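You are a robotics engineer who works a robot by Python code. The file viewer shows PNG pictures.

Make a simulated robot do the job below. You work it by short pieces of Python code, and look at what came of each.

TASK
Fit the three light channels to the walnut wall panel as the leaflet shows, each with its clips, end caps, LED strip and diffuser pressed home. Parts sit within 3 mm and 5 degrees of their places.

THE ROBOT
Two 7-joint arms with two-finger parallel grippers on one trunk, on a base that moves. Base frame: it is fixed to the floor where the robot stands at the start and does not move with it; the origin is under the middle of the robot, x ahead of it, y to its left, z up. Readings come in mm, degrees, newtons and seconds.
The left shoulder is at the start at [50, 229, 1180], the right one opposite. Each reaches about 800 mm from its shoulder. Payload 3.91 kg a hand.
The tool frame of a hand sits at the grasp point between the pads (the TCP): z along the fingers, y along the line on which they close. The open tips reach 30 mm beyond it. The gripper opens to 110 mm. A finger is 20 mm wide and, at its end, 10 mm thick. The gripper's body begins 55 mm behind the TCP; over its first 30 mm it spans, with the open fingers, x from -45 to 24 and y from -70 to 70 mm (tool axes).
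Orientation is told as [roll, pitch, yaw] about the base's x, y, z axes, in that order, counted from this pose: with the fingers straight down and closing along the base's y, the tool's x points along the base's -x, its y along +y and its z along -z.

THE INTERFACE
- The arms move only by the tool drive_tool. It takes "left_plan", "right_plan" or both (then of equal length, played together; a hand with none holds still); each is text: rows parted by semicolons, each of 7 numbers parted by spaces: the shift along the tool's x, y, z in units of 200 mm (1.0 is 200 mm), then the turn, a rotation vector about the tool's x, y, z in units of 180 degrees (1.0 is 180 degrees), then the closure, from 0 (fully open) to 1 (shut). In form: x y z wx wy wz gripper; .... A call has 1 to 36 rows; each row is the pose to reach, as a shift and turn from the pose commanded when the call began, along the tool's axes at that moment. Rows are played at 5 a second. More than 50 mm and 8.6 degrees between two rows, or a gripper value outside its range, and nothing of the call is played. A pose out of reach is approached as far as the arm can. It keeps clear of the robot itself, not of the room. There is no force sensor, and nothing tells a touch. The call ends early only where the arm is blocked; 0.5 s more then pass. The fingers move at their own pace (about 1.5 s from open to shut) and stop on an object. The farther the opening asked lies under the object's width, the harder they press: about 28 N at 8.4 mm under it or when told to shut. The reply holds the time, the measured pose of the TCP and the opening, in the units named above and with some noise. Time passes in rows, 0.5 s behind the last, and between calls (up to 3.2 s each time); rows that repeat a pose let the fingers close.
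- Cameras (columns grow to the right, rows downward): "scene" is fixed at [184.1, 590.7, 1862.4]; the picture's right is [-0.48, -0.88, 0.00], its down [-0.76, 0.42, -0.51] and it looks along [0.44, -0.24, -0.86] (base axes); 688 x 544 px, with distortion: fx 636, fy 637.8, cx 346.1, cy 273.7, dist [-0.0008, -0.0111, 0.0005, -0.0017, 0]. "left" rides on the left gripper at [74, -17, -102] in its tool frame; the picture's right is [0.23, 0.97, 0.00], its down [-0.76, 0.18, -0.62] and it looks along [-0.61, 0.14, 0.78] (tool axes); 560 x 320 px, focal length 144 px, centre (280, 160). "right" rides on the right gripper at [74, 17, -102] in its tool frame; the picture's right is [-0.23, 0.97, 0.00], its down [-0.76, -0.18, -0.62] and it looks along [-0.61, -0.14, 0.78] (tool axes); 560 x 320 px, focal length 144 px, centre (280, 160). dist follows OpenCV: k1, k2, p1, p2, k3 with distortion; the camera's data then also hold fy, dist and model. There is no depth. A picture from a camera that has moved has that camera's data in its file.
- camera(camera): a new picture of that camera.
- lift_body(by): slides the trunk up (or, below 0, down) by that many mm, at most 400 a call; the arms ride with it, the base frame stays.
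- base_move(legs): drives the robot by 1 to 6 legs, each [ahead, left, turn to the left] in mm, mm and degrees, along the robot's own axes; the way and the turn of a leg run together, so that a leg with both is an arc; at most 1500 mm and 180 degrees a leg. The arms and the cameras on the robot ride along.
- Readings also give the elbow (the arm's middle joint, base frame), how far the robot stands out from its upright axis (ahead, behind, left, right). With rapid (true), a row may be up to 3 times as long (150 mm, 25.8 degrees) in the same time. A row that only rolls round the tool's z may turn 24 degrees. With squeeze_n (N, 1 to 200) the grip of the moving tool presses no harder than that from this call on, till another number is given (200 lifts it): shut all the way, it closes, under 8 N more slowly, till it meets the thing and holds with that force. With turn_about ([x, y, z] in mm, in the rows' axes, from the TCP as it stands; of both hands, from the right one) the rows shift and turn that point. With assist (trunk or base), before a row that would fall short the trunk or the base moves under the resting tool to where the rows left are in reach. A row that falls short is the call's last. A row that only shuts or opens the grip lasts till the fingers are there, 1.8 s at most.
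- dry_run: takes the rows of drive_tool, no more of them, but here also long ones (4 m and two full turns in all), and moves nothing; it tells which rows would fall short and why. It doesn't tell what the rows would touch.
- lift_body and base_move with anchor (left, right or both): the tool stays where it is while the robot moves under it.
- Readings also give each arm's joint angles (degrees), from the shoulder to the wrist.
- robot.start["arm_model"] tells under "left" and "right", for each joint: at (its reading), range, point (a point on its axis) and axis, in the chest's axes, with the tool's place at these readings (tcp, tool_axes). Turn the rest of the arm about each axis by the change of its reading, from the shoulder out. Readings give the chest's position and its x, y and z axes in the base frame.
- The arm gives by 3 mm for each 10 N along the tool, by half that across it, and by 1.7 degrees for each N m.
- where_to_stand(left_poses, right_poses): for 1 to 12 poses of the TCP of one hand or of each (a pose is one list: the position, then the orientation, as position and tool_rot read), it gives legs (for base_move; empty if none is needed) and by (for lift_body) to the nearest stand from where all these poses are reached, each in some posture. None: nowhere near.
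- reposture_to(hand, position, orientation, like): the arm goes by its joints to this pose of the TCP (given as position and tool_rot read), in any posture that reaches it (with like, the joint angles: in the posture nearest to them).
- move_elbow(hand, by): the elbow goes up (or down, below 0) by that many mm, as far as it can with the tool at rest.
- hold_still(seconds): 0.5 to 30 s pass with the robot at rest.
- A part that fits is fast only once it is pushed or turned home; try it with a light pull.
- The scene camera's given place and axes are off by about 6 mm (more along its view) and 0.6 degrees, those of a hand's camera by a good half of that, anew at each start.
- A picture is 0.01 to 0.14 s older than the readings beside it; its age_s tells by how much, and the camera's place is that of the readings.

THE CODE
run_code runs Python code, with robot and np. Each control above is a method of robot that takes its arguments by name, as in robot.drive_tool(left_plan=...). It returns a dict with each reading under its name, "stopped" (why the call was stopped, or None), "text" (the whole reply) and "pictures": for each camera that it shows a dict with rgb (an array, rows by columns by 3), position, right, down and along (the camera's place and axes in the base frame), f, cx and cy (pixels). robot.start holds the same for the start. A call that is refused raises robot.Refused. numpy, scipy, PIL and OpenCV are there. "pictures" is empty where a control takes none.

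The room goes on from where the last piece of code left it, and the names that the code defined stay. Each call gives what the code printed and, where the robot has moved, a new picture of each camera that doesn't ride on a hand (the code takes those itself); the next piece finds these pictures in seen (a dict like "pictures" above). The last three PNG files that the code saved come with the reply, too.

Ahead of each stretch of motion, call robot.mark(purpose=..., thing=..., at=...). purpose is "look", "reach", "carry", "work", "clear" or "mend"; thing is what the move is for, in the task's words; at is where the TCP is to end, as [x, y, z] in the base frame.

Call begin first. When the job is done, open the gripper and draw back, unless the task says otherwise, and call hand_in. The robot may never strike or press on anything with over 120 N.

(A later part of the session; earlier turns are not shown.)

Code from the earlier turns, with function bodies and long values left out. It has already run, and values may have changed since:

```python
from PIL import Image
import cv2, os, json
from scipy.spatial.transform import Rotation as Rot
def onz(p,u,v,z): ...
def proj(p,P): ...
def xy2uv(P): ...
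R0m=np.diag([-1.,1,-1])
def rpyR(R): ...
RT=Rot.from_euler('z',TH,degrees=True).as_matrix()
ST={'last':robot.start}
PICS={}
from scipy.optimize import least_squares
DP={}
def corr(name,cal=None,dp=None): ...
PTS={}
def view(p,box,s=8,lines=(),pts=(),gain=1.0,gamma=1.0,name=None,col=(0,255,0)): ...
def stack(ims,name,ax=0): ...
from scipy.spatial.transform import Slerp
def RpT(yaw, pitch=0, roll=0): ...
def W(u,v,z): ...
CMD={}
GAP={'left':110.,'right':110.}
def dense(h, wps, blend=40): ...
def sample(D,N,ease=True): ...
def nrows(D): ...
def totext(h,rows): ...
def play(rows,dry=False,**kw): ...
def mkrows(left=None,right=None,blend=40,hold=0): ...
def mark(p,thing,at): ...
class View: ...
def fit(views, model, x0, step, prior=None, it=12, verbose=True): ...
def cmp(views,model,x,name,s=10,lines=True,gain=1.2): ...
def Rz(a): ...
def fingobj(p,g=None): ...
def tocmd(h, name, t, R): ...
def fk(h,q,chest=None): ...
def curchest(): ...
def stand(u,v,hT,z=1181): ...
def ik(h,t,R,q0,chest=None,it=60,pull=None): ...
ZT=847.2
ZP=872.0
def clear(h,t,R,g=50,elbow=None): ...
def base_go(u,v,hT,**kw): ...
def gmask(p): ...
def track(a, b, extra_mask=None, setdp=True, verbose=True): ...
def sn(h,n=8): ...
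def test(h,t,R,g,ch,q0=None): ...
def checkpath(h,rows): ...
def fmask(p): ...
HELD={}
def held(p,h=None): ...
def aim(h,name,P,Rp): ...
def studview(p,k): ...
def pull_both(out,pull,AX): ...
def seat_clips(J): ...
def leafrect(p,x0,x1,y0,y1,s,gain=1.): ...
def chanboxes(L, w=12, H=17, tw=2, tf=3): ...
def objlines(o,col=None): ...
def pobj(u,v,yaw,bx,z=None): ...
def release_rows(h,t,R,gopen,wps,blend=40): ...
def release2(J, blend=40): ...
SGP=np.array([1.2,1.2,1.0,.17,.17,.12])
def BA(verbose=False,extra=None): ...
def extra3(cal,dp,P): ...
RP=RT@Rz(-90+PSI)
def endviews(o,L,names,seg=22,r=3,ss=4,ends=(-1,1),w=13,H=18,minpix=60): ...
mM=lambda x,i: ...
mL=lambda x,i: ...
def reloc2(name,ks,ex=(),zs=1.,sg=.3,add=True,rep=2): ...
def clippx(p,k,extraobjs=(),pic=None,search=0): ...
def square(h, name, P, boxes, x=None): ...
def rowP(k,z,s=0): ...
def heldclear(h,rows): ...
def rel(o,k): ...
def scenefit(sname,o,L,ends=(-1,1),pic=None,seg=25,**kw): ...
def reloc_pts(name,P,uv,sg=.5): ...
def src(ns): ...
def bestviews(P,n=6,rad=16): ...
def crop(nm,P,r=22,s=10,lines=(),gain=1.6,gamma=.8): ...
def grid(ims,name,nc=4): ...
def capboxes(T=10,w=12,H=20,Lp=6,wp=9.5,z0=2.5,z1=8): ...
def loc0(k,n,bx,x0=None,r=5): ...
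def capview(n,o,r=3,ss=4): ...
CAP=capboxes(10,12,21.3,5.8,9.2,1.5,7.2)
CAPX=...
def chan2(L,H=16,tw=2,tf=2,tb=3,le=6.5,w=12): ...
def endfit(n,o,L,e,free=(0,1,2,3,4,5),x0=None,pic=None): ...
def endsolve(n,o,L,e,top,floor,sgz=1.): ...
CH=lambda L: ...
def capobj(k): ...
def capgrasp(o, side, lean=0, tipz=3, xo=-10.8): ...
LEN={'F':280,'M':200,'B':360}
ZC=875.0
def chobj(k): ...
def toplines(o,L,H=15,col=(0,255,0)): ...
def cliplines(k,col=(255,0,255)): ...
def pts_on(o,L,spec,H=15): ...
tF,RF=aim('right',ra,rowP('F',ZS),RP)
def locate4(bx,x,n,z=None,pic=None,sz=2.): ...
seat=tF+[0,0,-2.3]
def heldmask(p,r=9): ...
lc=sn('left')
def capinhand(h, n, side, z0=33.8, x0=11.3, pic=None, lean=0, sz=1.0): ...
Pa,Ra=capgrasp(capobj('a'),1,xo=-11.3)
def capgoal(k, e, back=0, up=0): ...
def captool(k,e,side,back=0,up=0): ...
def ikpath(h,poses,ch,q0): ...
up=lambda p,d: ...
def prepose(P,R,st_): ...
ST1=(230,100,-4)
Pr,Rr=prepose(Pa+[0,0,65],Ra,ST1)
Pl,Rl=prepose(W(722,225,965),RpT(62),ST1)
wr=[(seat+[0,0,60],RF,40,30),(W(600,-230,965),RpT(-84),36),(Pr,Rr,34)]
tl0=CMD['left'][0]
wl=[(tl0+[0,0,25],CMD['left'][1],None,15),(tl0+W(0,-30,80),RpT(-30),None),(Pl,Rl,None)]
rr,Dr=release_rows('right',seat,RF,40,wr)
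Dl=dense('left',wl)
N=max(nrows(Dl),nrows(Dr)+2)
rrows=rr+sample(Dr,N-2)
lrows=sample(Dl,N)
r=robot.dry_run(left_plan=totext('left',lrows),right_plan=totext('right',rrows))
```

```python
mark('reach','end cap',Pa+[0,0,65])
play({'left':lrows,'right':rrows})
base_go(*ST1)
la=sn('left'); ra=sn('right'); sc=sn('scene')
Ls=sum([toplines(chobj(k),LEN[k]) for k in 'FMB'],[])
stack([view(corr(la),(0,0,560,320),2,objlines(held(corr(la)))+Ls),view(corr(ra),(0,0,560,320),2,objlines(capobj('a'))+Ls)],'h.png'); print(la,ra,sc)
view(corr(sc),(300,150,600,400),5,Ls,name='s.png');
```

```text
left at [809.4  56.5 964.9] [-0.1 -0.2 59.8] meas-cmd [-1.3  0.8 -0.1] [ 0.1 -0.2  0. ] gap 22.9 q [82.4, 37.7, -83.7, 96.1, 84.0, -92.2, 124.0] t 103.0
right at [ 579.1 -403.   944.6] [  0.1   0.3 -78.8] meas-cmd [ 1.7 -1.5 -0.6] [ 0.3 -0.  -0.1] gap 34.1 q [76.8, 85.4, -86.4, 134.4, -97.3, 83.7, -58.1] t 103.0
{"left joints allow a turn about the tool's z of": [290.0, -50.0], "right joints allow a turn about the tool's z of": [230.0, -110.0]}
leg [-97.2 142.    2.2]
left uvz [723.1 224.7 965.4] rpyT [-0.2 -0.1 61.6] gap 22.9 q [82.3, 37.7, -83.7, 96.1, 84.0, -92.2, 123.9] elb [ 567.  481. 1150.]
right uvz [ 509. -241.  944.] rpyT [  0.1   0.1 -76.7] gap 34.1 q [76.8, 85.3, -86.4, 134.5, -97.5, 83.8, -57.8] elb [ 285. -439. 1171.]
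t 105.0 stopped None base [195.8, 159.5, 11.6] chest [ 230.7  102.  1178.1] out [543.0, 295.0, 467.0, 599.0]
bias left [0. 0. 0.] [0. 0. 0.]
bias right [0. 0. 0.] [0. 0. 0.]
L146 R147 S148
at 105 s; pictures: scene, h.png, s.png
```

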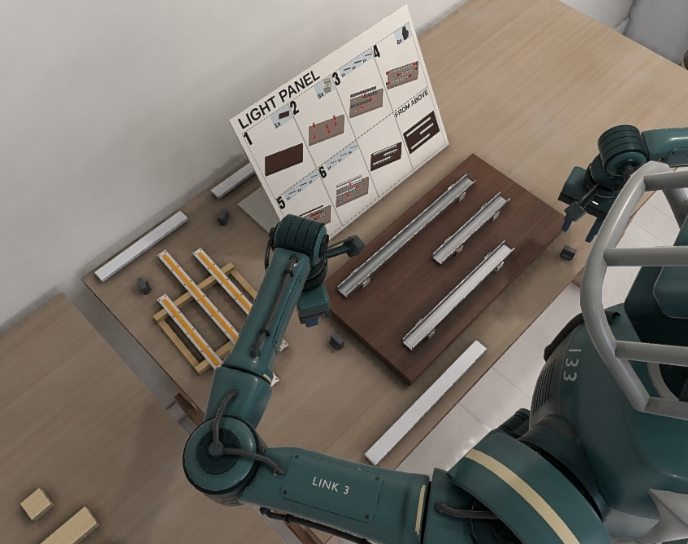

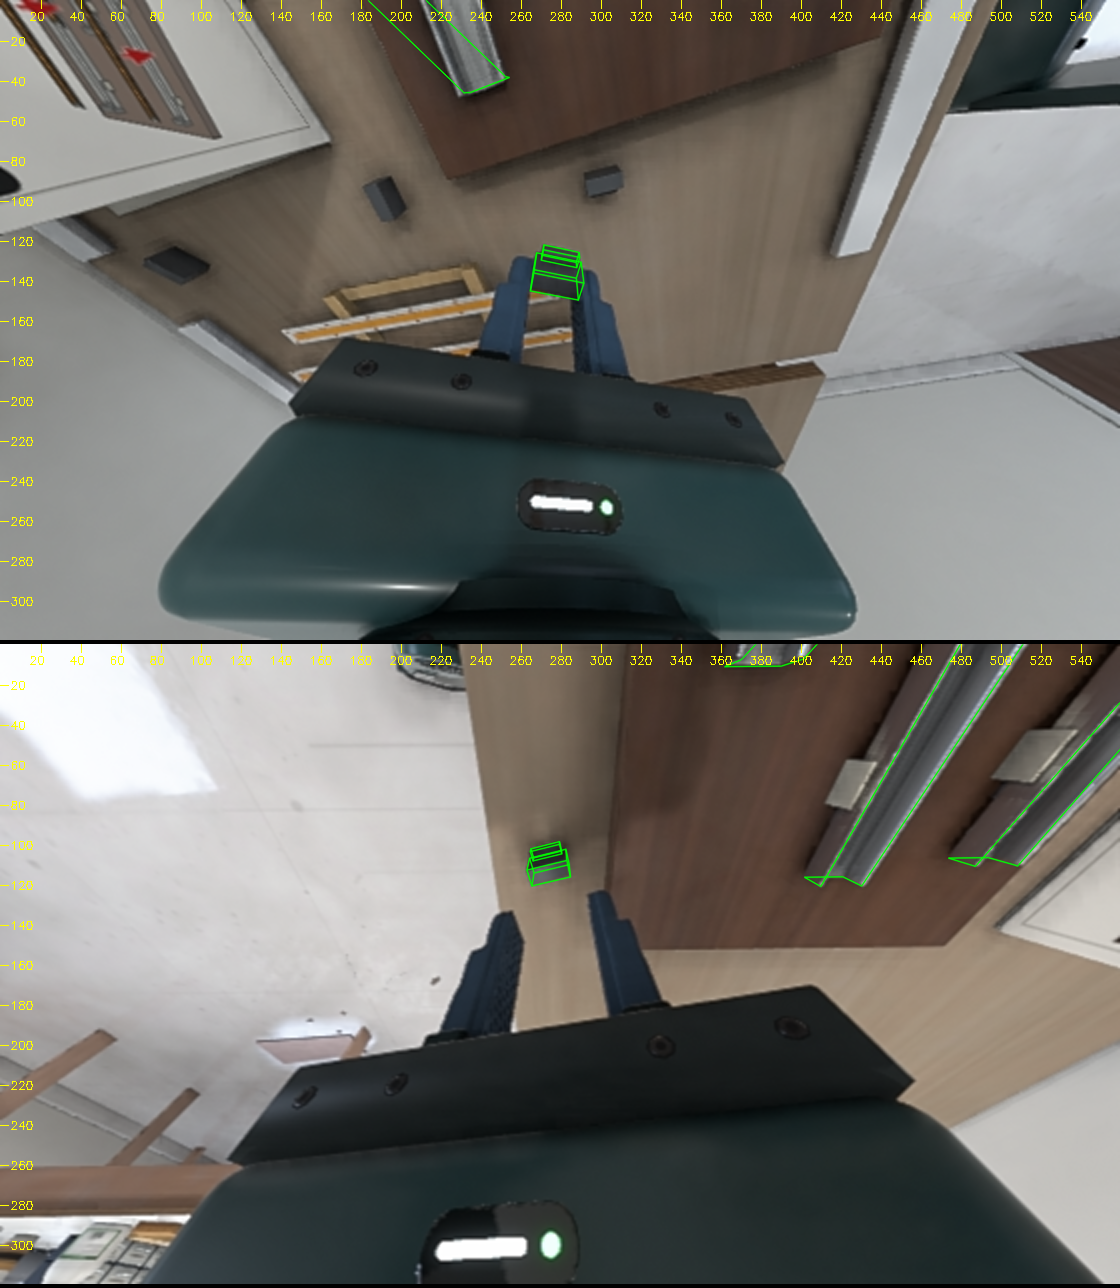

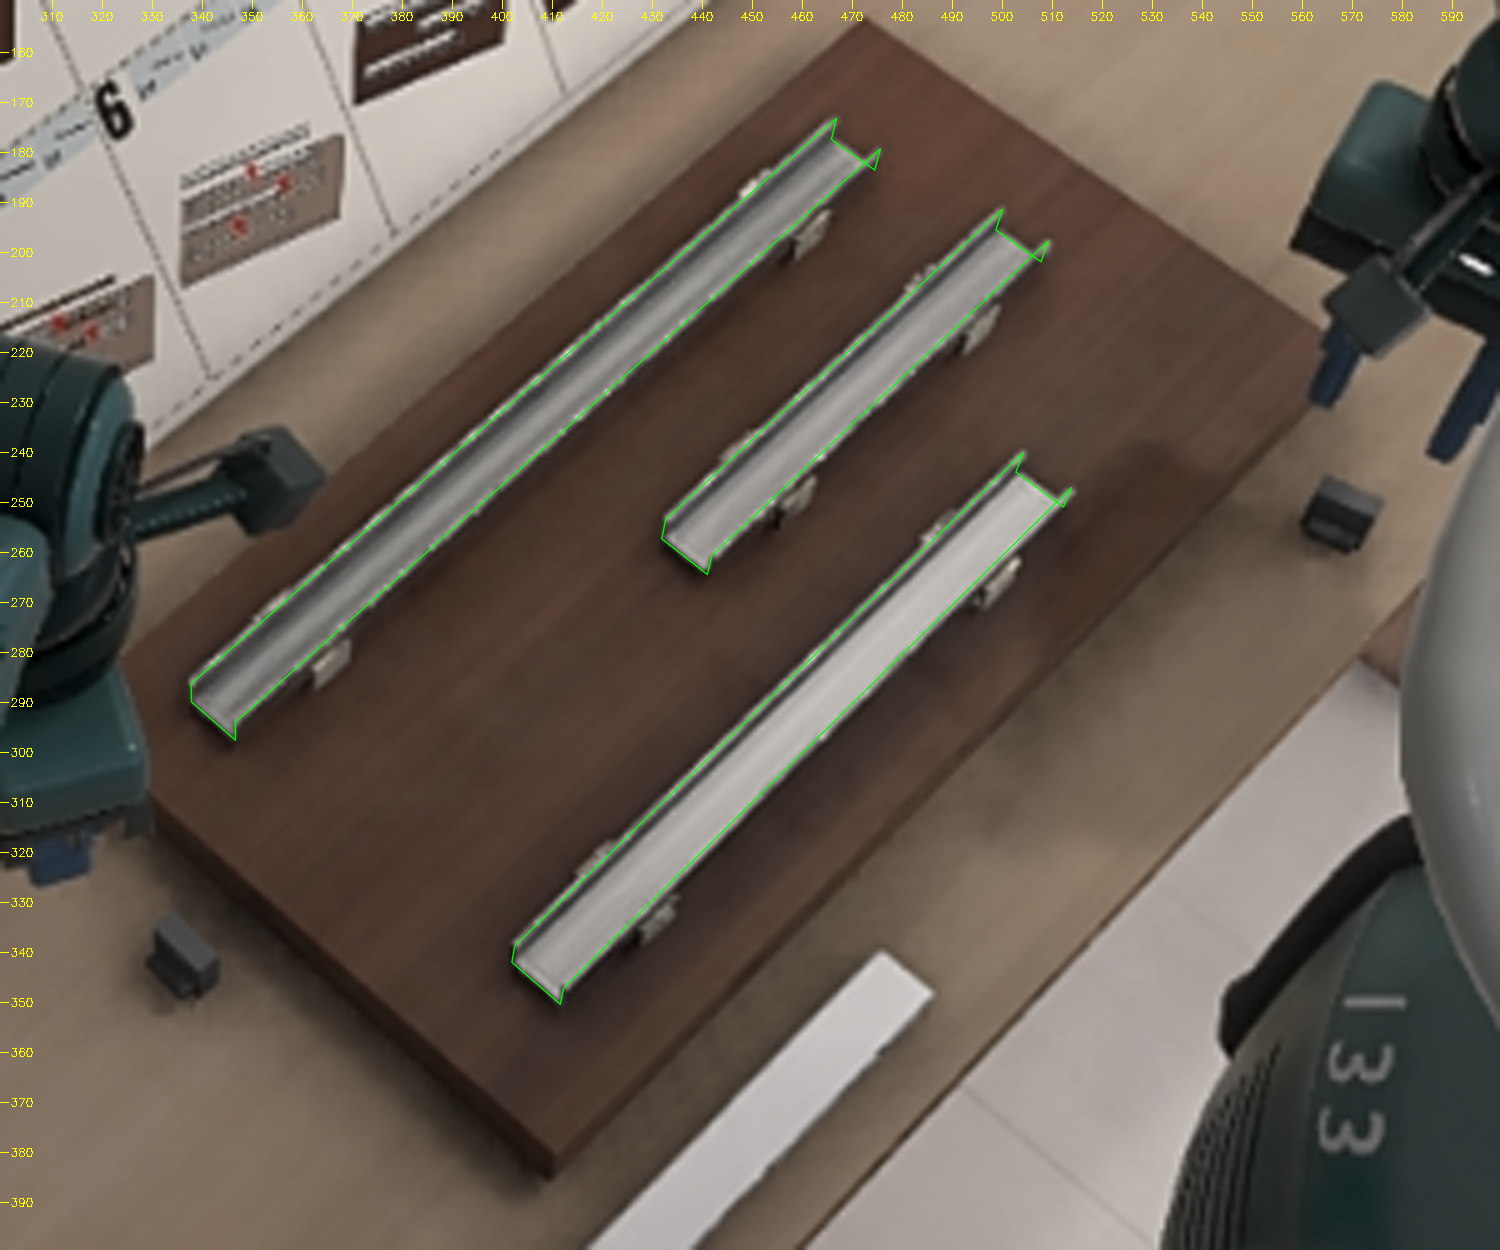

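```python
from scipy.ndimage import map_coordinates, gaussian_filter1d
HC=15.0
def edgefind(p,segs,r=3.,mask=None,step=5,thr=7):
    # segs: (A,B,inward 3D dir,tag); bright on the inward side. returns 3D pts, image normals, found px
    g=p['rgb'].mean(2); g=255*(g/255)**1.0; H_,W_=g.shape; out=[]
    for A,B,d,tag in segs:
        n=max(2,int(np.linalg.norm(B-A)/step)); 
        for a in (np.arange(n)+.5)/n:
            P=A+(B-A)*a
            if (P-p['position'])@p['along']<35: continue
            q=proj(p,P)
            if not(5<q[0]<W_-6 and 5<q[1]<H_-6): continue
            if mask is not None and mask[int(q[1]),int(q[0])]: continue
            tt=proj(p,P+(B-A)/np.linalg.norm(B-A))-q; tt/=np.linalg.norm(tt); nn=np.array([-tt[1],tt[0]])
            if (proj(p,P+d)-q)@nn<0: nn=-nn
            s=np.arange(-r-1,r+1.01,.1); pr=np.mean([map_coordinates(g,[q[1]+nn[1]*s+tt[1]*k,q[0]+nn[0]*s+tt[0]*k],order=3,prefilter=False) for k in(-1.5,-.5,.5,1.5)],0)
            dg=np.gradient(gaussian_filter1d(pr,2),.1); dg=dg[10:-10]; s=s[10:-10]; i=dg.argmax()
            if dg[i]<thr or i in(0,len(s)-1): continue
            m=(np.abs(s-s[i])<.8)&(dg>.6*dg[i]); w=dg[m]-.6*dg[i]; out.append((P,nn,q+nn*(s[m]@w/w.sum()),tag))
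    return out
def chsegs(p,k,ends=(-1,1),H=None,o=None,skipclips=True):
    H=HC if H is None else H; o=chobj(k) if o is None else o; L=LEN[k]; P=lambda x,y,z:o[0]+o[1]@[x,y,z]; S=[]; c=abs((PTS[k+'L']-PTS[k+'R'])@RP[:,0])/2
    xs=[(-L/2+2,-c-16),(-c+16,c-16),(c+16,L/2-2)] if skipclips else [(-L/2+2,L/2-2)]
    for s in(-1,1):
        for a,b in xs: S.append((P(a,s*12,H),P(b,s*12,H),o[1]@[0,-s,0],k+'w%d'%s))
    cam=o[1].T@(p['position']-o[0])
    for e in ends:
        vis=[-9,9]
        sh=(abs(cam[1])-11)*(H-2)/(cam[2]-2)
        if e*cam[0]<L/2+30 and sh>0: vis=[-9,max(-7,9-sh)] if cam[1]>0 else [min(7,-9+sh),9]
        ys=np.linspace(vis[0],vis[1],4)
        for y0,y1 in zip(ys[:-1],ys[1:]): S.append((P(e*L/2,y0,2),P(e*L/2,y1,2),o[1]@[-e,0,0],k+'e%d'%e))
    return S
OPEN={k:[-1,1] for k in 'FMB'}
def occl(p):
    m=gmask(p) if False else fmask(p)
    if p['cam'] in HELD and HELD[p['cam']] is not None and p['state'][p['cam']+'_finger_gap']<26: m=np.maximum(m,heldmask(p,7))
    return cv2.dilate(m,np.ones((5,5),np.uint8))
def relocE(name,segf=None,pic=None,sg=.5,rs=(4,2.5,1.8),prior=None,extra=None,box=None,s=2):
    prior=SGP if prior is None else prior
    for r in rs:
        p=corr(name); segs=sum([chsegs(p,k,OPEN[k]) for k in 'FMB'],[]) if segf is None else segf(p)
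        E=edgefind(p,segs,r,occl(p)); P=np.array([e[0] for e in E]); N=np.array([e[1] for e in E]); Q=np.array([e[2] for e in E]); tags=[e[3] for e in E]
        w=np.array([1/np.sqrt(max(1,tags.count(t_)/4)) for t_ in tags])
        f=lambda d:np.r_[((proj(corr(name,None,d),P)-Q)*N).sum(1)/sg*w,d/prior]
        S_=least_squares(f,DP.get(name,np.zeros(6)),loss='soft_l1',f_scale=.7); DP[name]=S_.x
    p=corr(name); t,R=p['tool']; e=((proj(p,P)-Q)*N).sum(1)
    print(name,'tool',np.round(xy2uv(t),2),np.round(rpyR(RT.T@R),2),'dp',np.round(np.r_[xy2uv(S_.x[:3]),xy2uv(S_.x[3:])],2),{t_:(tags.count(t_),round(float(np.median(e[[x==t_ for x in tags]])),2)) for t_ in sorted(set(tags))})
    if pic:
        box=(0,0,560,230) if box is None else box; im=view(p,box,s,[(a,b) for a,b,_,_ in segs if min((a-p['position'])@p['along'],(b-p['position'])@p['along'])>20])
        for q in Q: cv2.circle(im,tuple(int(round(k*16)) for k in (q-box[:2]+.5)*s-.5),24,(255,0,0),-1,cv2.LINE_AA,4)
        Image.fromarray(im).save(pic)
    return p
print(SGP); HELD['right']=None
relocE(ra,pic='a.png',s=3)
oa=locate4(CAP,CAPX['a'],ra,pic='c.png',sz=.7)
```

```text
[1.2  1.2  1.   0.17 0.17 0.12]
R147 tool [ 509.82 -240.6   943.22] [  0.06   0.06 -76.71] dp [ 1.01 -0.29 -0.85 -0.05  0.02  0.05] {'Bw-1': (5, 0.36), 'Bw1': (5, 0.07), 'Fe1': (6, -0.06), 'Me1': (6, 0.08), 'Mw-1': (10, 0.26), 'Mw1': (10, 0.4)}
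fit [ 504.7  -230.24  104.8    -0.75] rms 7.06 it 1
at 105 s; pictures: a.png, c.png
```

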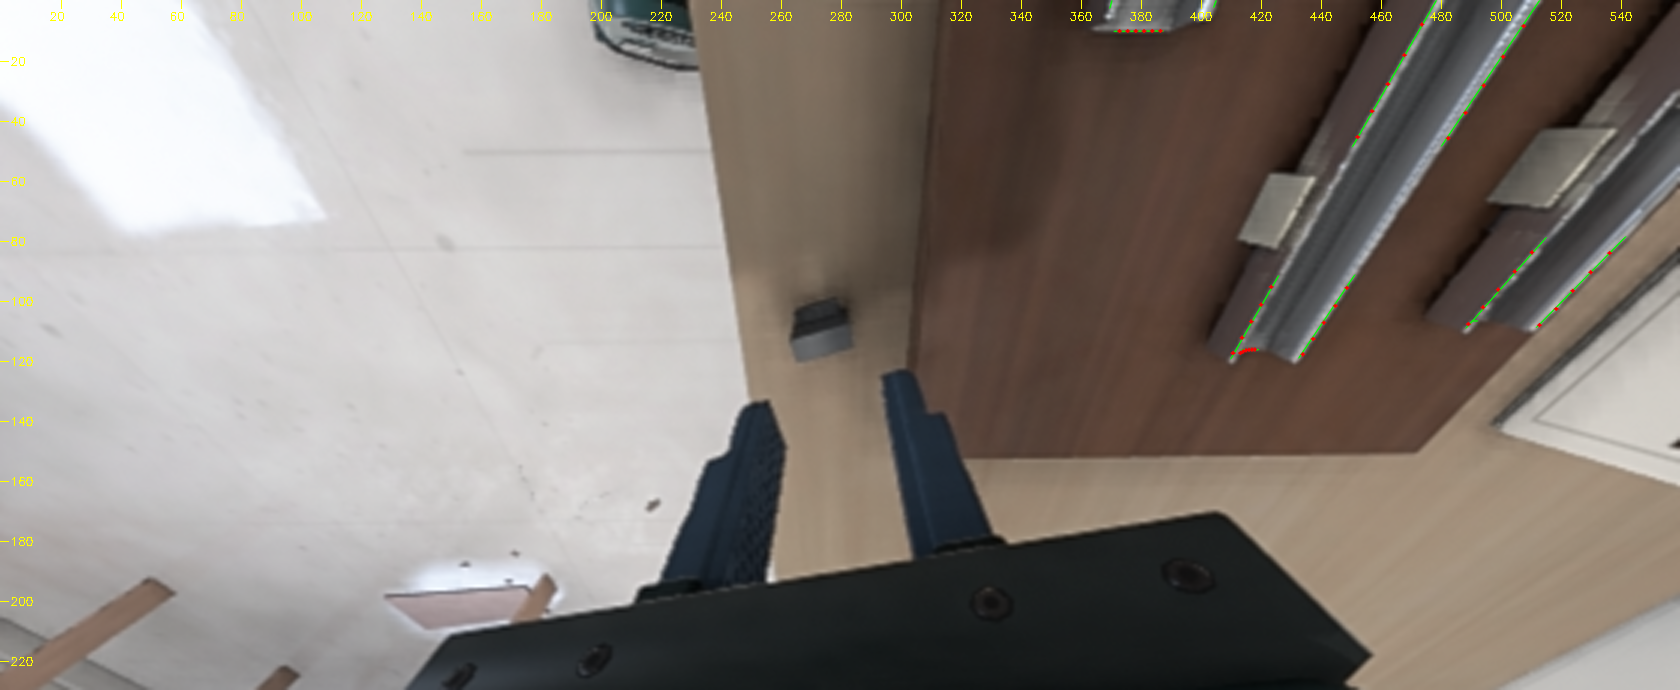

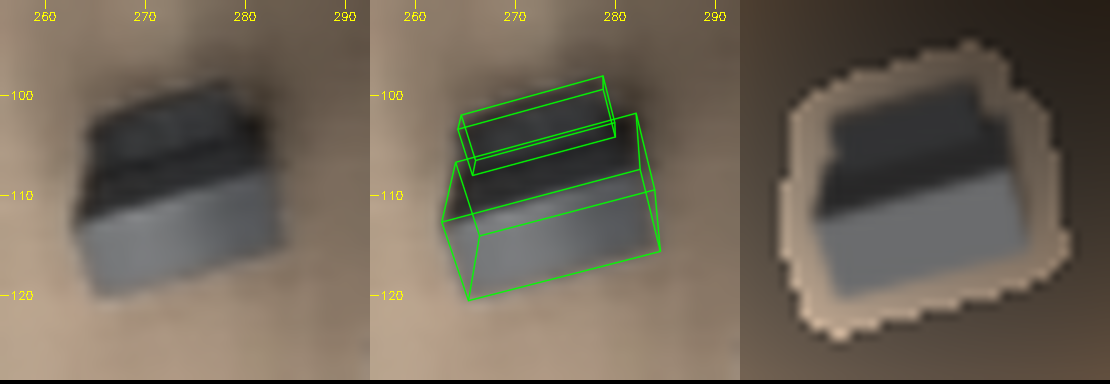

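```python
oa=(np.r_[oa[0][:2],ZT-.3],oa[1],oa[2])
Pa,Ra=capgrasp(oa,1,xo=-11.3); tr,Rr=tocmd('right',ra,Pa,Ra)
tl,Rl=aim('left',la,*capgoal('B',-1,13,6))
mark('reach','end cap',Pa)
rows=mkrows(left=[(tl+W(0,8,25),Rl,None,30),(tl,Rl,None,14)],right=[(tr+[0,0,22],Rr,34,30),(tr,Rr,34,12)],blend=10)
rows['right']+=[(tr,Rr,12)]; rows['left']+=[rows['left'][-1]]
play(rows)
la=sn('left'); ra=sn('right')
capinhand('right',ra,1,z0=33.3,pic='c.png')
relocE(la,pic='a.png',box=(130,0,430,180),s=5)
```

```text
left at [732.7 161.6 913.7] [-0.2  0.1 90.4] meas-cmd [-0.8  0.1 -0.9] [ 0.  -0.2 -0.2] gap 22.9 q [76.8, 25.9, -84.6, 86.6, 78.0, -88.7, 154.8] t 107.3
right at [ 505.3 -241.   882.3] [  0.1   0.  -75.2] meas-cmd [-1.3 -0.1  1.5] [-0.  -0.1  0. ] gap 23.3 q [68.6, 83.0, -91.6, 131.4, -107.5, 74.7, -58.2] t 107.3
{"left joints allow a turn about the tool's z of": [320.0, -20.0], "right joints allow a turn about the tool's z of": [230.0, -110.0]}
bias left [-1.07 -0.61 -0.86] [ 0.03 -0.19 -0.21]
bias right [-0.97  0.19  0.83] [-0.03 -0.06  0.02]
fit [10.54 -0.47 34.64 -1.19] rms 5.48 it 0
L149 tool [731.44 159.6  912.66] [-0.22  0.03 90.44] dp [-0.94 -1.31 -1.05  0.07 -0.02  0.06] {'Be-1': (1, 0.03), 'Bw-1': (8, 0.21), 'Bw1': (8, 0.21), 'Fe-1': (5, 0.03), 'Fw-1': (13, 0.19), 'Fw1': (14, 0.23)}
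at 107 s; pictures: scene, c.png, a.png
```

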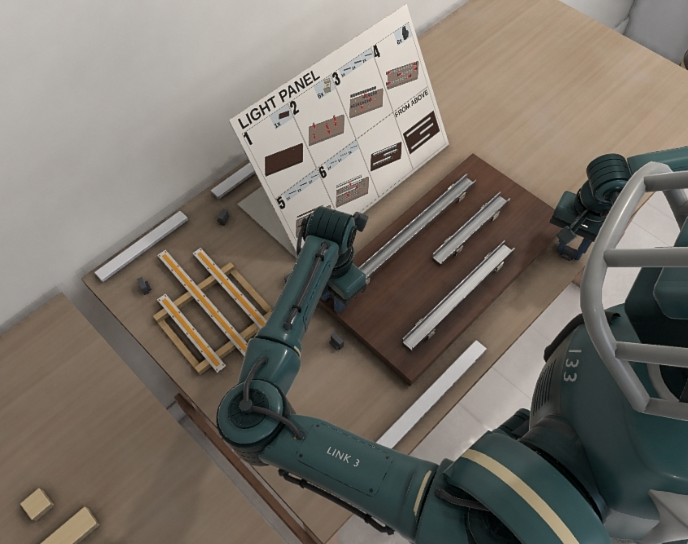

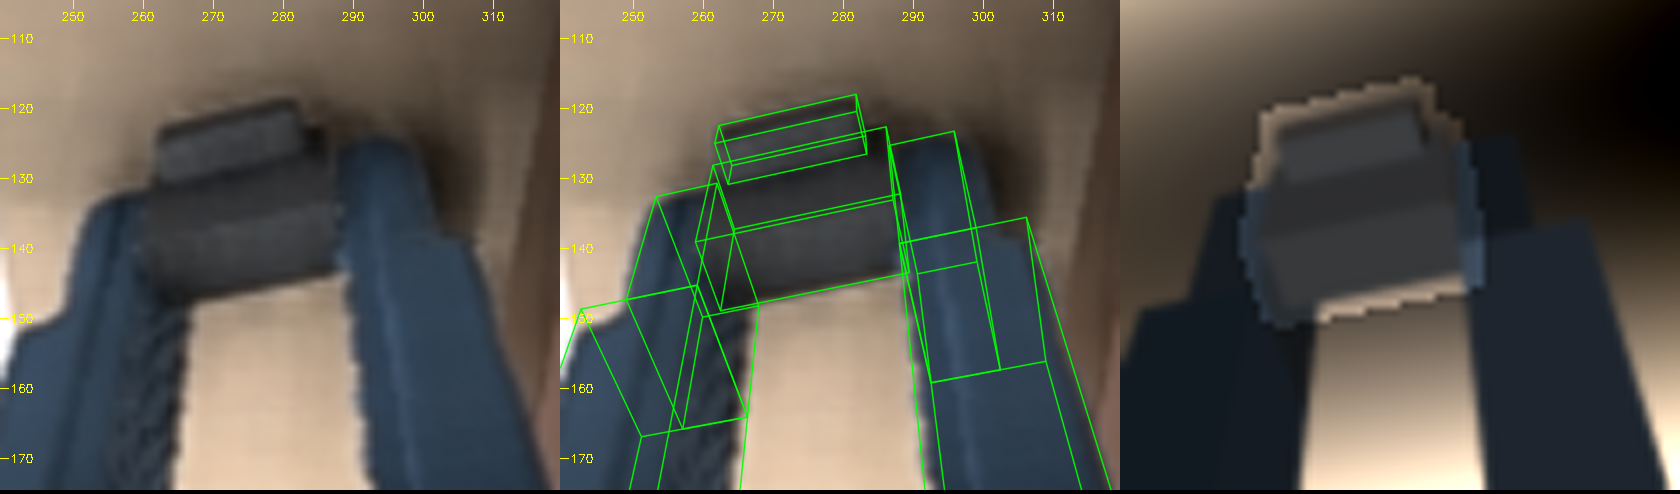

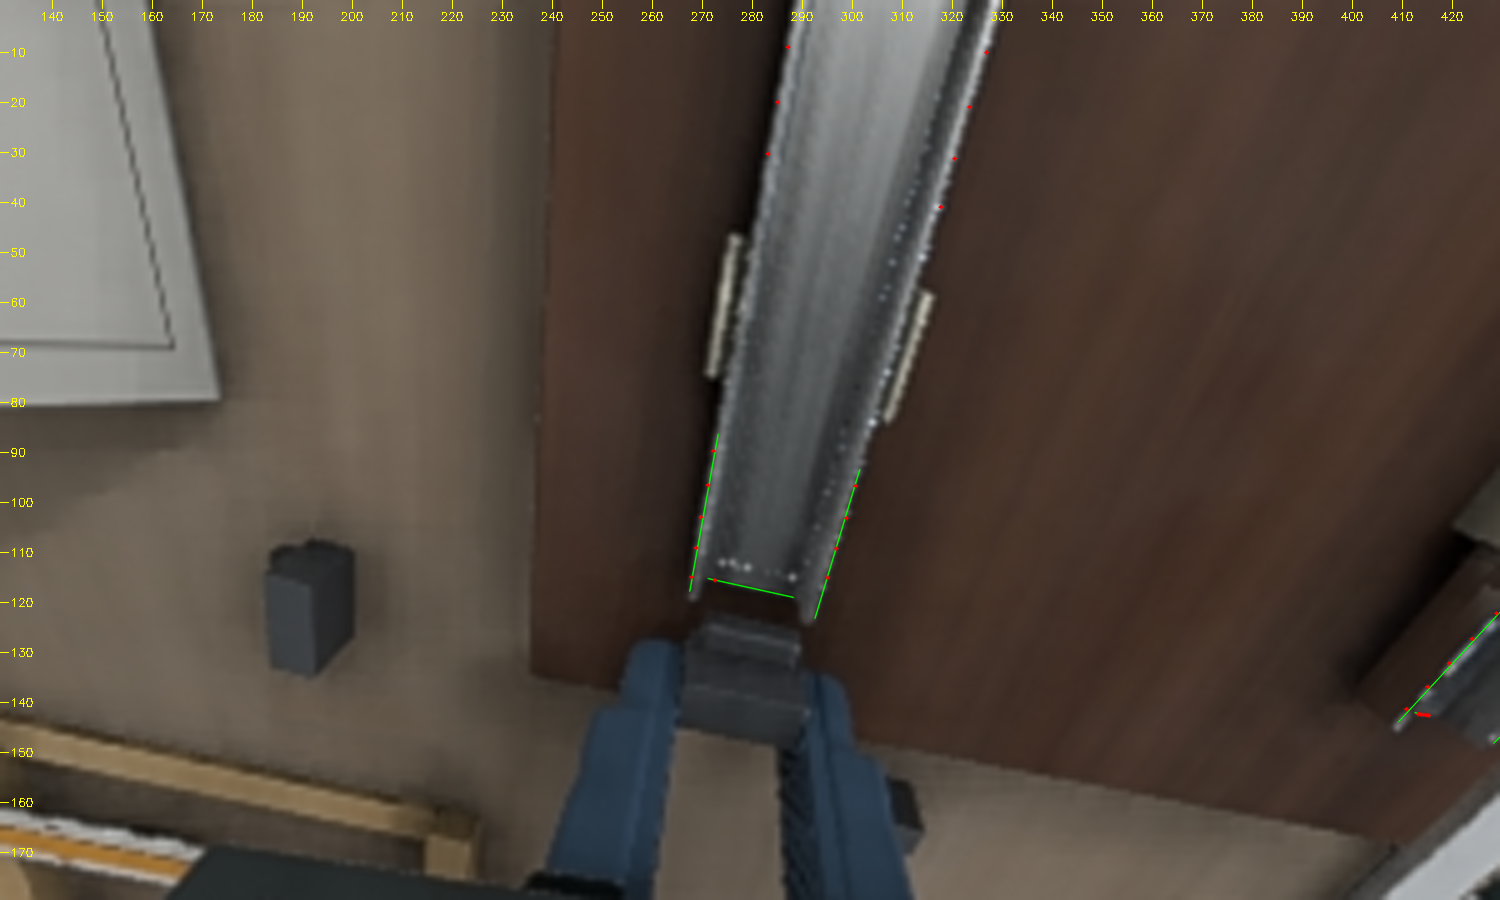

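```python
def capinhand(h,n,side,z0=33.8,x0=11.3,pic=None,lean=None,sz=1.0,sp=.05):
    p=corr(n); t,R=p['tool']; fo=fingobj(p)
    Ri=lambda a:Rot.from_rotvec([0,np.radians(a),0]).as_matrix()@(np.diag([1.,-1,-1]) if side>0 else R0m)
    if lean is None:
        up_=R.T@[0,0,1.]; lean=np.degrees(np.arctan2(-up_[0],-up_[2]))
    m=lambda y,i:[(t+R@[y[0],y[1],y[2]],R@Ri(y[3]),CAP),fo]
    y=np.array([side*x0,0,z0,lean])
    for r_ in range(2):
        v=View(p,(235,100,325,180),5).focus(m(y,0)[:1],2); y=fit([v],m,y,[.2,.2,.3,.3],prior=[4,1,sz,sp],verbose=r_==1)
    if pic: cmp([v],m,y,pic,7,gain=1.6)
    HELD[h]=(y[:3].copy(),Ri(y[3]),CAP); return y
capinhand('right',ra,1,z0=34.3); print(held(corr(ra))[1][:,2])
def relcap(h,n,k,e):
    o=held(corr(n),h); P,Rp=capgoal(k,e); return '%s cap: in %.2f lat %.2f up %.2f rot %s'%(h,*(Rp.T@(o[0]-P)),np.round(np.degrees(Rot.from_matrix(Rp.T@o[1]).as_rotvec()),2))
print(relcap('left',la,'B',-1))
tr,Rr=aim('right',ra,*capgoal('B',1,13,6)); t0_=CMD['right'][0]
mark('carry','end cap',tr)
rows=mkrows(right=[(t0_+[0,0,30],None,None,18),(t0_+W(25,-8,62),RpT(-78),None,35),(tr+W(-25,-14,30),Rr,None,42),(tr,Rr,None,18)],blend=25)
checkpath('right',rows['right']); print([np.round(xy2uv(r[0])).tolist() for r in rows['right']])
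play(rows); ra=sn('right')
relocE(ra,pic='a.png',box=(130,0,430,180),s=5); print(relcap('right',ra,'B',1))
```

```text
fit [10.21 -0.46 35.6  -0.  ] rms 5.51 it 1
[-0.00126171 -0.00072293  0.99999894]
left cap: in -11.16 lat -1.93 up 4.07 rot [ 0.22  0.1  -0.15]
right path clearance {'leaf': 96, 'wall': 328, 'low': 13} ik err 0.0 q end [ 78.  48. -85.  79. -97.  85. -64.]
[[507.0, -241.0, 890.0], [508.0, -241.0, 907.0], [522.0, -246.0, 931.0], [555.0, -250.0, 943.0], [594.0, -253.0, 944.0], [632.0, -255.0, 944.0], [671.0, -258.0, 945.0], [710.0, -259.0, 943.0], [724.0, -255.0, 933.0], [734.0, -249.0, 921.0], [739.0, -247.0, 916.0]]
right at [ 739.3 -246.7  916. ] [ -0.1  -0.1 -89.2] meas-cmd [ 0.6 -0.2  0.2] [-0.1  0.   0.2] gap 23.3 q [78.5, 48.2, -85.1, 79.2, -96.9, 85.2, -64.0] t 110.0
{"right joints allow a turn about the tool's z of": [230.0, -100.0]}
bias right [0.46 0.48 0.21] [-0.13 -0.    0.24]
R151 tool [ 738.86 -245.97  914.64] [ -0.14  -0.1  -89.19] dp [-0.27  0.06 -1.33 -0.    0.08 -0.01] {'Be1': (6, 0.01), 'Bw-1': (7, 0.35), 'Bw1': (5, 0.5), 'Fe1': (6, -0.06), 'Fw1': (2, 0.27), 'Me1': (4, 0.04), 'Mw-1': (12, 0.2), 'Mw1': (11, 0.11)}
right cap: in -12.73 lat -1.05 up 4.03 rot [0.14 0.1  0.21]
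at 110 s; pictures: scene, a.png
```

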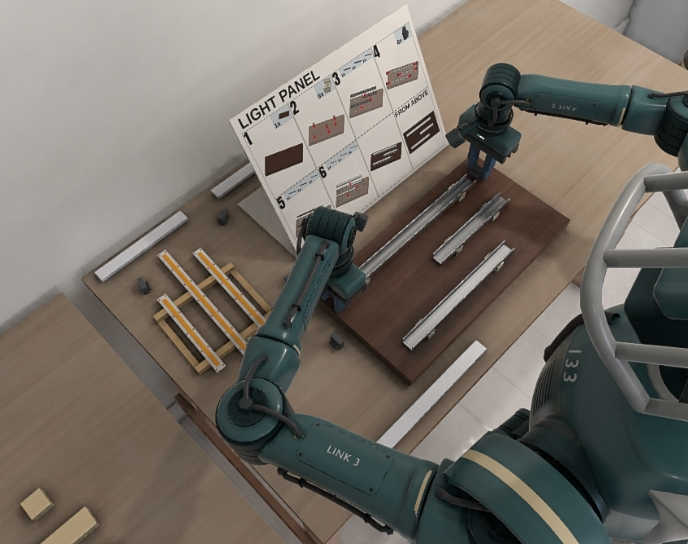

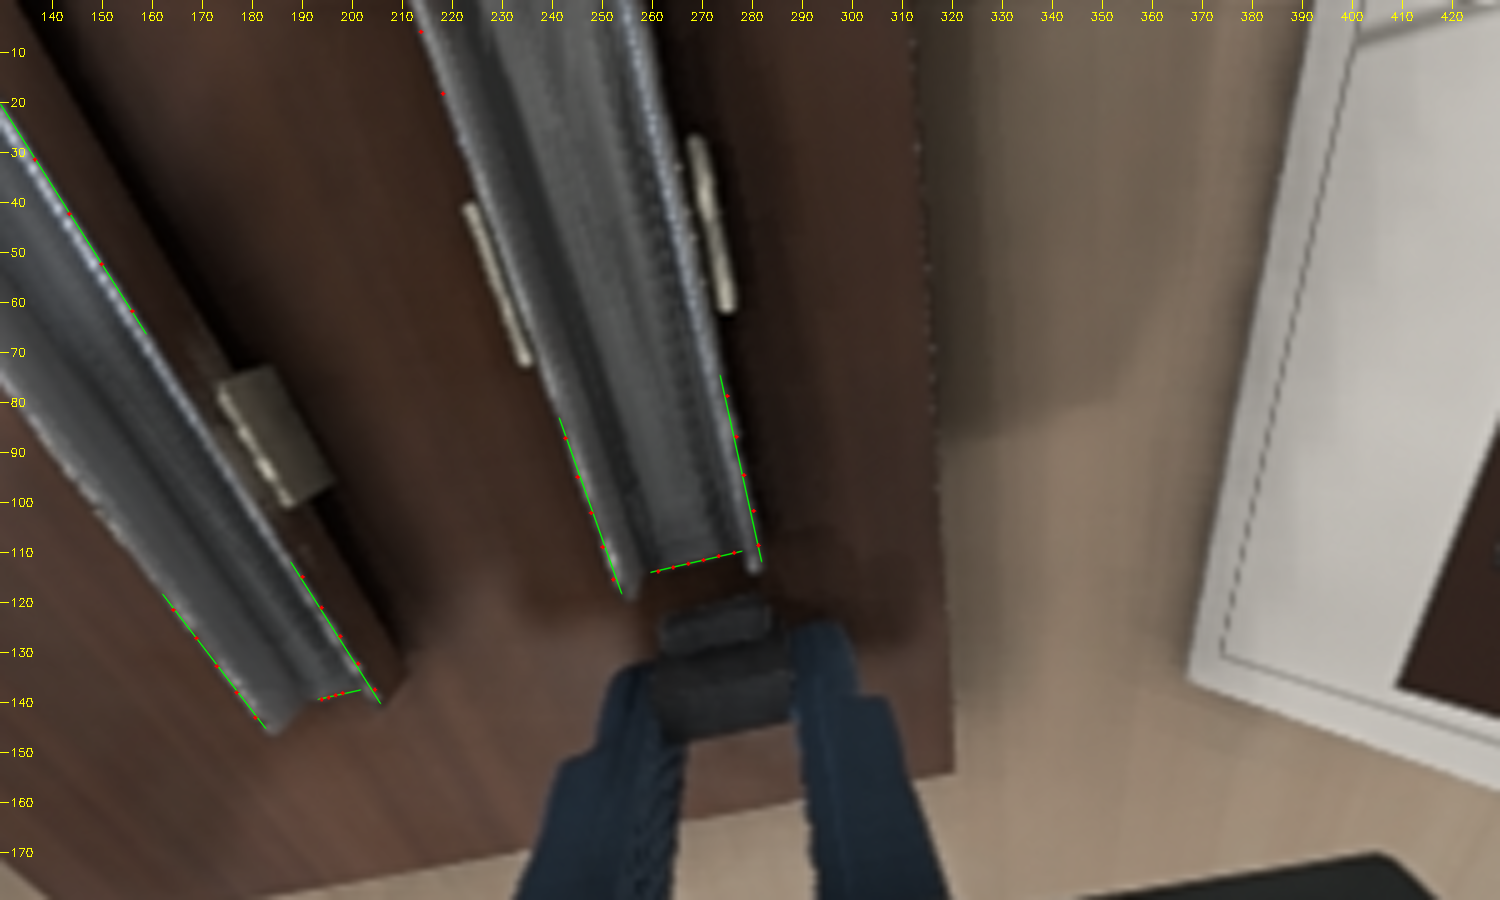

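```python
def relocE(name,segf=None,pic=None,sg=.35,rs=(4,2.5,1.8),prior=None,extra=None,box=None,s=2,quiet=False):
    prior=SGP if prior is None else prior; b=.3
    for r in rs:
        p=corr(name); segs=sum([chsegs(p,k,OPEN[k]) for k in 'FMB'],[]) if segf is None else segf(p)
        E=edgefind(p,segs,r,occl(p)); P=np.array([e[0] for e in E]); N=np.array([e[1] for e in E]); Q=np.array([e[2] for e in E]); tags=[e[3] for e in E]
        w=np.array([1/np.sqrt(max(1,tags.count(t_)/4)) for t_ in tags])
        f=lambda d:np.r_[(((proj(corr(name,None,d[:6]),P)-Q)*N).sum(1)-d[6])/sg*w,d[:6]/prior,(d[6]-.3)/.15]
        S_=least_squares(f,np.r_[DP.get(name,np.zeros(6)),b],loss='soft_l1',f_scale=1.5); DP[name]=S_.x[:6]; b=S_.x[6]
    p=corr(name); t,R=p['tool']; e=((proj(p,P)-Q)*N).sum(1)-b
    print(name,'tool',np.round(xy2uv(t),2),np.round(rpyR(RT.T@R),2),'dp',np.round(np.r_[xy2uv(S_.x[:3]),xy2uv(S_.x[3:6]),b],2),{t_:(tags.count(t_),round(float(np.median(e[[x==t_ for x in tags]])),2)) for t_ in sorted(set(tags))} if not quiet else '')
    if pic:
        box=(0,0,560,230) if box is None else box; im=view(p,box,s,[(a,b_) for a,b_,_,_ in segs if min((a-p['position'])@p['along'],(b_-p['position'])@p['along'])>20])
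        for q in Q: cv2.circle(im,tuple(int(round(k*16)) for k in (q-box[:2]+.5)*s-.5),24,(255,0,0),-1,cv2.LINE_AA,4)
        Image.fromarray(im).save(pic)
    return p
ti,Ri,_=HELD['right']; HELD['right']=(np.array([10.45,-.46,35.1]),Ri,CAP)
relocE(la); relocE(ra); print(relcap('left',la,'B',-1)); print(relcap('right',ra,'B',1))
J={'left':(la,'B',-1),'right':(ra,'B',1)}
def caprow(h,pic,k,e,back,up_): return (*aim(h,pic,*capgoal(k,e,back,up_)),GAP[h])
mark('work','end cap',aim('left',la,*capgoal('B',-1))[0])
play({h:[caprow(h,*J[h],b_,u_) for b_,u_ in[(8.5,2.6),(5.5,2.3),(2.5,1.2)]] for h in J})
lb=sn('left'); rb=sn('right'); relocE(lb); relocE(rb); print(relcap('left',lb,'B',-1)); print(relcap('right',rb,'B',1))
track(la,lb,heldmask(corr(la)),setdp=False); track(ra,rb,heldmask(corr(ra)),setdp=False)
grid([view(corr(n),(240,90,320,160),10,gain=2,gamma=.85) for n in(lb,rb)],'a.png',2)
```

```text
L149 tool [731.45 159.8  912.76] [-0.21 -0.01 90.44] dp [-0.93 -1.1  -0.95  0.11 -0.02  0.06  0.25] {'Be-1': (3, 0.07), 'Bw-1': (9, -0.0), 'Bw1': (8, -0.02), 'Fe-1': (5, -0.01), 'Fw-1': (12, -0.02), 'Fw1': (13, -0.04)}
R151 tool [ 738.86 -246.13  914.82] [ -0.11  -0.16 -89.21] dp [-0.27 -0.11 -1.15 -0.06  0.05 -0.03  0.29] {'Be1': (6, 0.0), 'Bw-1': (7, 0.09), 'Bw1': (5, 0.22), 'Fe1': (6, 0.0), 'Fw1': (2, 0.03), 'Me1': (4, -0.03), 'Mw-1': (12, -0.07), 'Mw1': (11, -0.19)}
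left cap: in -11.39 lat -1.92 up 4.16 rot [ 0.21  0.14 -0.15]
right cap: in -12.68 lat -1.07 up 4.70 rot [0.11 0.16 0.19]
left at [734.2 154.  912.3] [ 0.3  0.3 90.8] meas-cmd [-1.4  1.3  0.7] [-0.   0.1  0. ] gap 22.9 q [77.5, 24.5, -85.8, 84.8, 79.2, -87.8, 155.2] t 111.7
right at [ 736.4 -237.6  913. ] [  0.2   0.3 -89.6] meas-cmd [-0.9 -1.2  0.8] [ 0.1 -0.1  0. ] gap 23.3 q [78.0, 48.1, -85.0, 80.6, -97.2, 84.5, -62.0] t 111.7
{"left joints allow a turn about the tool's z of": [320.0, -20.0], "right joints allow a turn about the tool's z of": [230.0, -110.0]}
bias left [-0.97  0.29  0.09] [-0.09  0.08  0.05]
bias right [-1.2  -0.44  0.41] [ 0.08 -0.11 -0.06]
L152 tool [733.49 151.06 909.83] [ 0.25  0.22 90.94] dp [-1.08 -1.97 -1.84  0.14 -0.04  0.13  0.28] {'Bw-1': (9, 0.01), 'Bw1': (8, 0.09), 'Fe-1': (6, 0.1), 'Fw-1': (14, -0.05), 'Fw1': (16, -0.12)}
R153 tool [ 737.04 -237.18  911.33] [  0.13   0.21 -89.64] dp [ 0.87 -0.31 -1.32 -0.06  0.02  0.02  0.3 ] {'Bw-1': (7, 0.06), 'Bw1': (5, -0.0), 'Fe1': (6, 0.01), 'Fw-1': (1, -0.02), 'Fw1': (3, -0.02), 'Me1': (6, -0.03), 'Mw-1': (13, -0.07), 'Mw1': (12, -0.07)}
left cap: in -2.48 lat -0.14 up 1.28 rot [-0.25 -0.09  0.34]
right cap: in -3.48 lat 0.42 up 1.27 rot [-0.14 -0.21 -0.24]
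 track L149 -> L152 n 171 med 0.58 moved [ 2.21 -8.03 -3.2 ] rot [-0.32  0.4   0.43] tool [733.65 151.77 909.56] tool-cmd [-1.89 -0.96 -2.02]
 track R151 -> R153 n 88 med 0.93 moved [-1.86  9.51 -3.22] rot [ 0.32 -0.34 -0.62] tool [ 737.   -236.62  911.61] tool-cmd [-0.38 -0.18 -0.63]
at 112 s; pictures: scene, a.png
```

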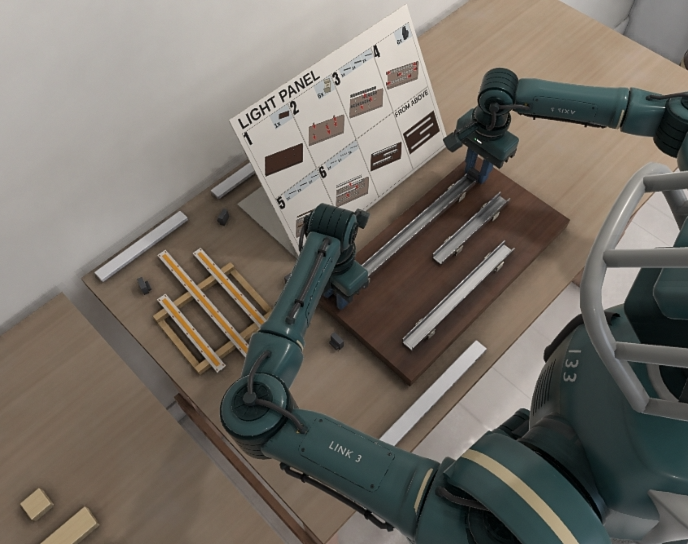

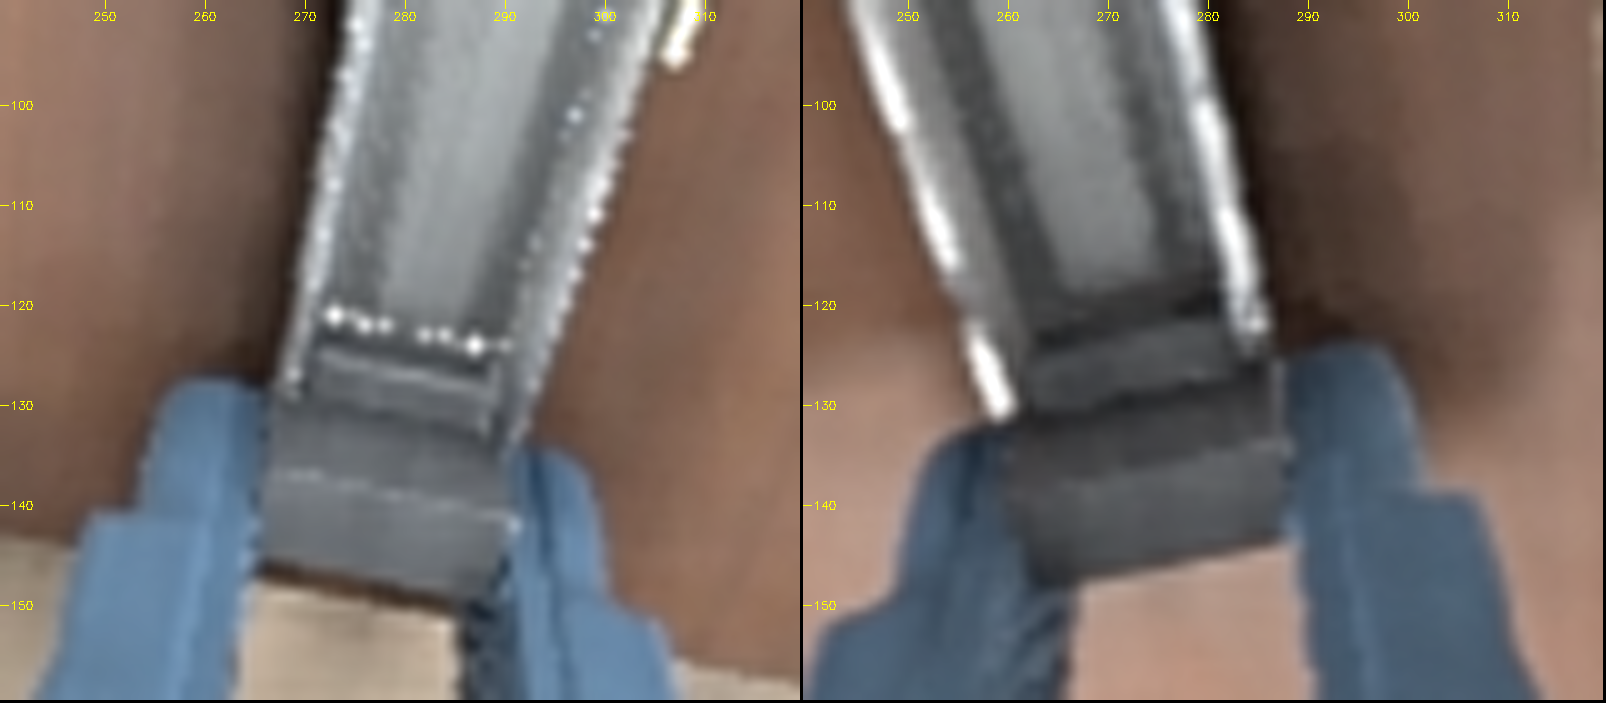

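```python
s0=sn('scene')
play({'left':[caprow('left',lb,'B',-1,b_,u_) for b_,u_ in[(.8,.2),(-1.8,0),(-4.5,0)]]})
lc=sn('left'); rc=sn('right'); s1=sn('scene'); DP[lc]=DP[lb].copy(); DP[rc]=DP[rb].copy()
def sceneshift(a,b,boxes=((395,365,425,392),(460,148,486,166),(552,208,575,232),(425,245,450,270),(398,330,420,353))):
    A=PICS[a]['rgb'].mean(2).astype(np.float32);B=PICS[b]['rgb'].mean(2).astype(np.float32); o=[]
    for x0,y0,x1,y1 in boxes:
        try:
            cc,M=cv2.findTransformECC(A[y0:y1,x0:x1].copy(),B[y0:y1,x0:x1].copy(),np.eye(2,3,dtype=np.float32),cv2.MOTION_TRANSLATION,(3,50,1e-5),None,1)
            c=np.array([(x0+x1)/2,(y0+y1)/2]); p=corr(a); d=xy2uv(onz(p,*(c+M[:,2]),ZP)-onz(p,*c,ZP)); o.append((np.round(d[:2],2).tolist(),round(cc,3)))
        except Exception as e: o.append(None)
    print('panel shift',o)
sceneshift(s0,s1)
relocE(lc,quiet=True); relocE(rc,quiet=True); print(relcap('left',lc,'B',-1)); print(relcap('right',rc,'B',1))
grid([view(corr(n),(240,90,320,160),8,gain=2,gamma=.85) for n in(lb,lc,rb,rc)],'a.png',2)
```

```text
left at [734.  152.  910.9] [ 0.  -0.3 90.5] meas-cmd [-1.7  6.3  0.6] [0.5 0.  0.1] gap 22.9 q [77.6, 23.6, -86.1, 84.4, 78.7, -88.2, 155.3] t 112.6
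{"left joints allow a turn about the tool's z of": [320.0, -20.0]}
bias left [-1.34  5.41 -0.23] [0.46 0.1  0.13]
bias right [-1.09 -0.08  0.47] [-0.01 -0.1  -0.05]
panel shift [([0.23, -0.13], 0.993), ([0.24, 0.3], 0.99), ([-0.1, -0.14], 0.998), ([0.05, -0.26], 0.993), ([0.29, -0.23], 0.991)]
L155 tool [733.24 149.31 908.8 ] [-0.   -0.46 90.65] dp [-1.09 -1.8  -1.29  0.18 -0.06  0.1   0.27] 
R156 tool [ 737.08 -236.61  911.32] [  0.11   0.13 -89.64] dp [ 0.79 -0.1  -1.39 -0.06  0.04  0.03  0.29] 
left cap: in -1.14 lat -0.32 up 0.11 rot [0.   0.59 0.05]
right cap: in -2.97 lat 0.39 up 1.24 rot [-0.11 -0.13 -0.24]
at 113 s; pictures: scene, a.png
```

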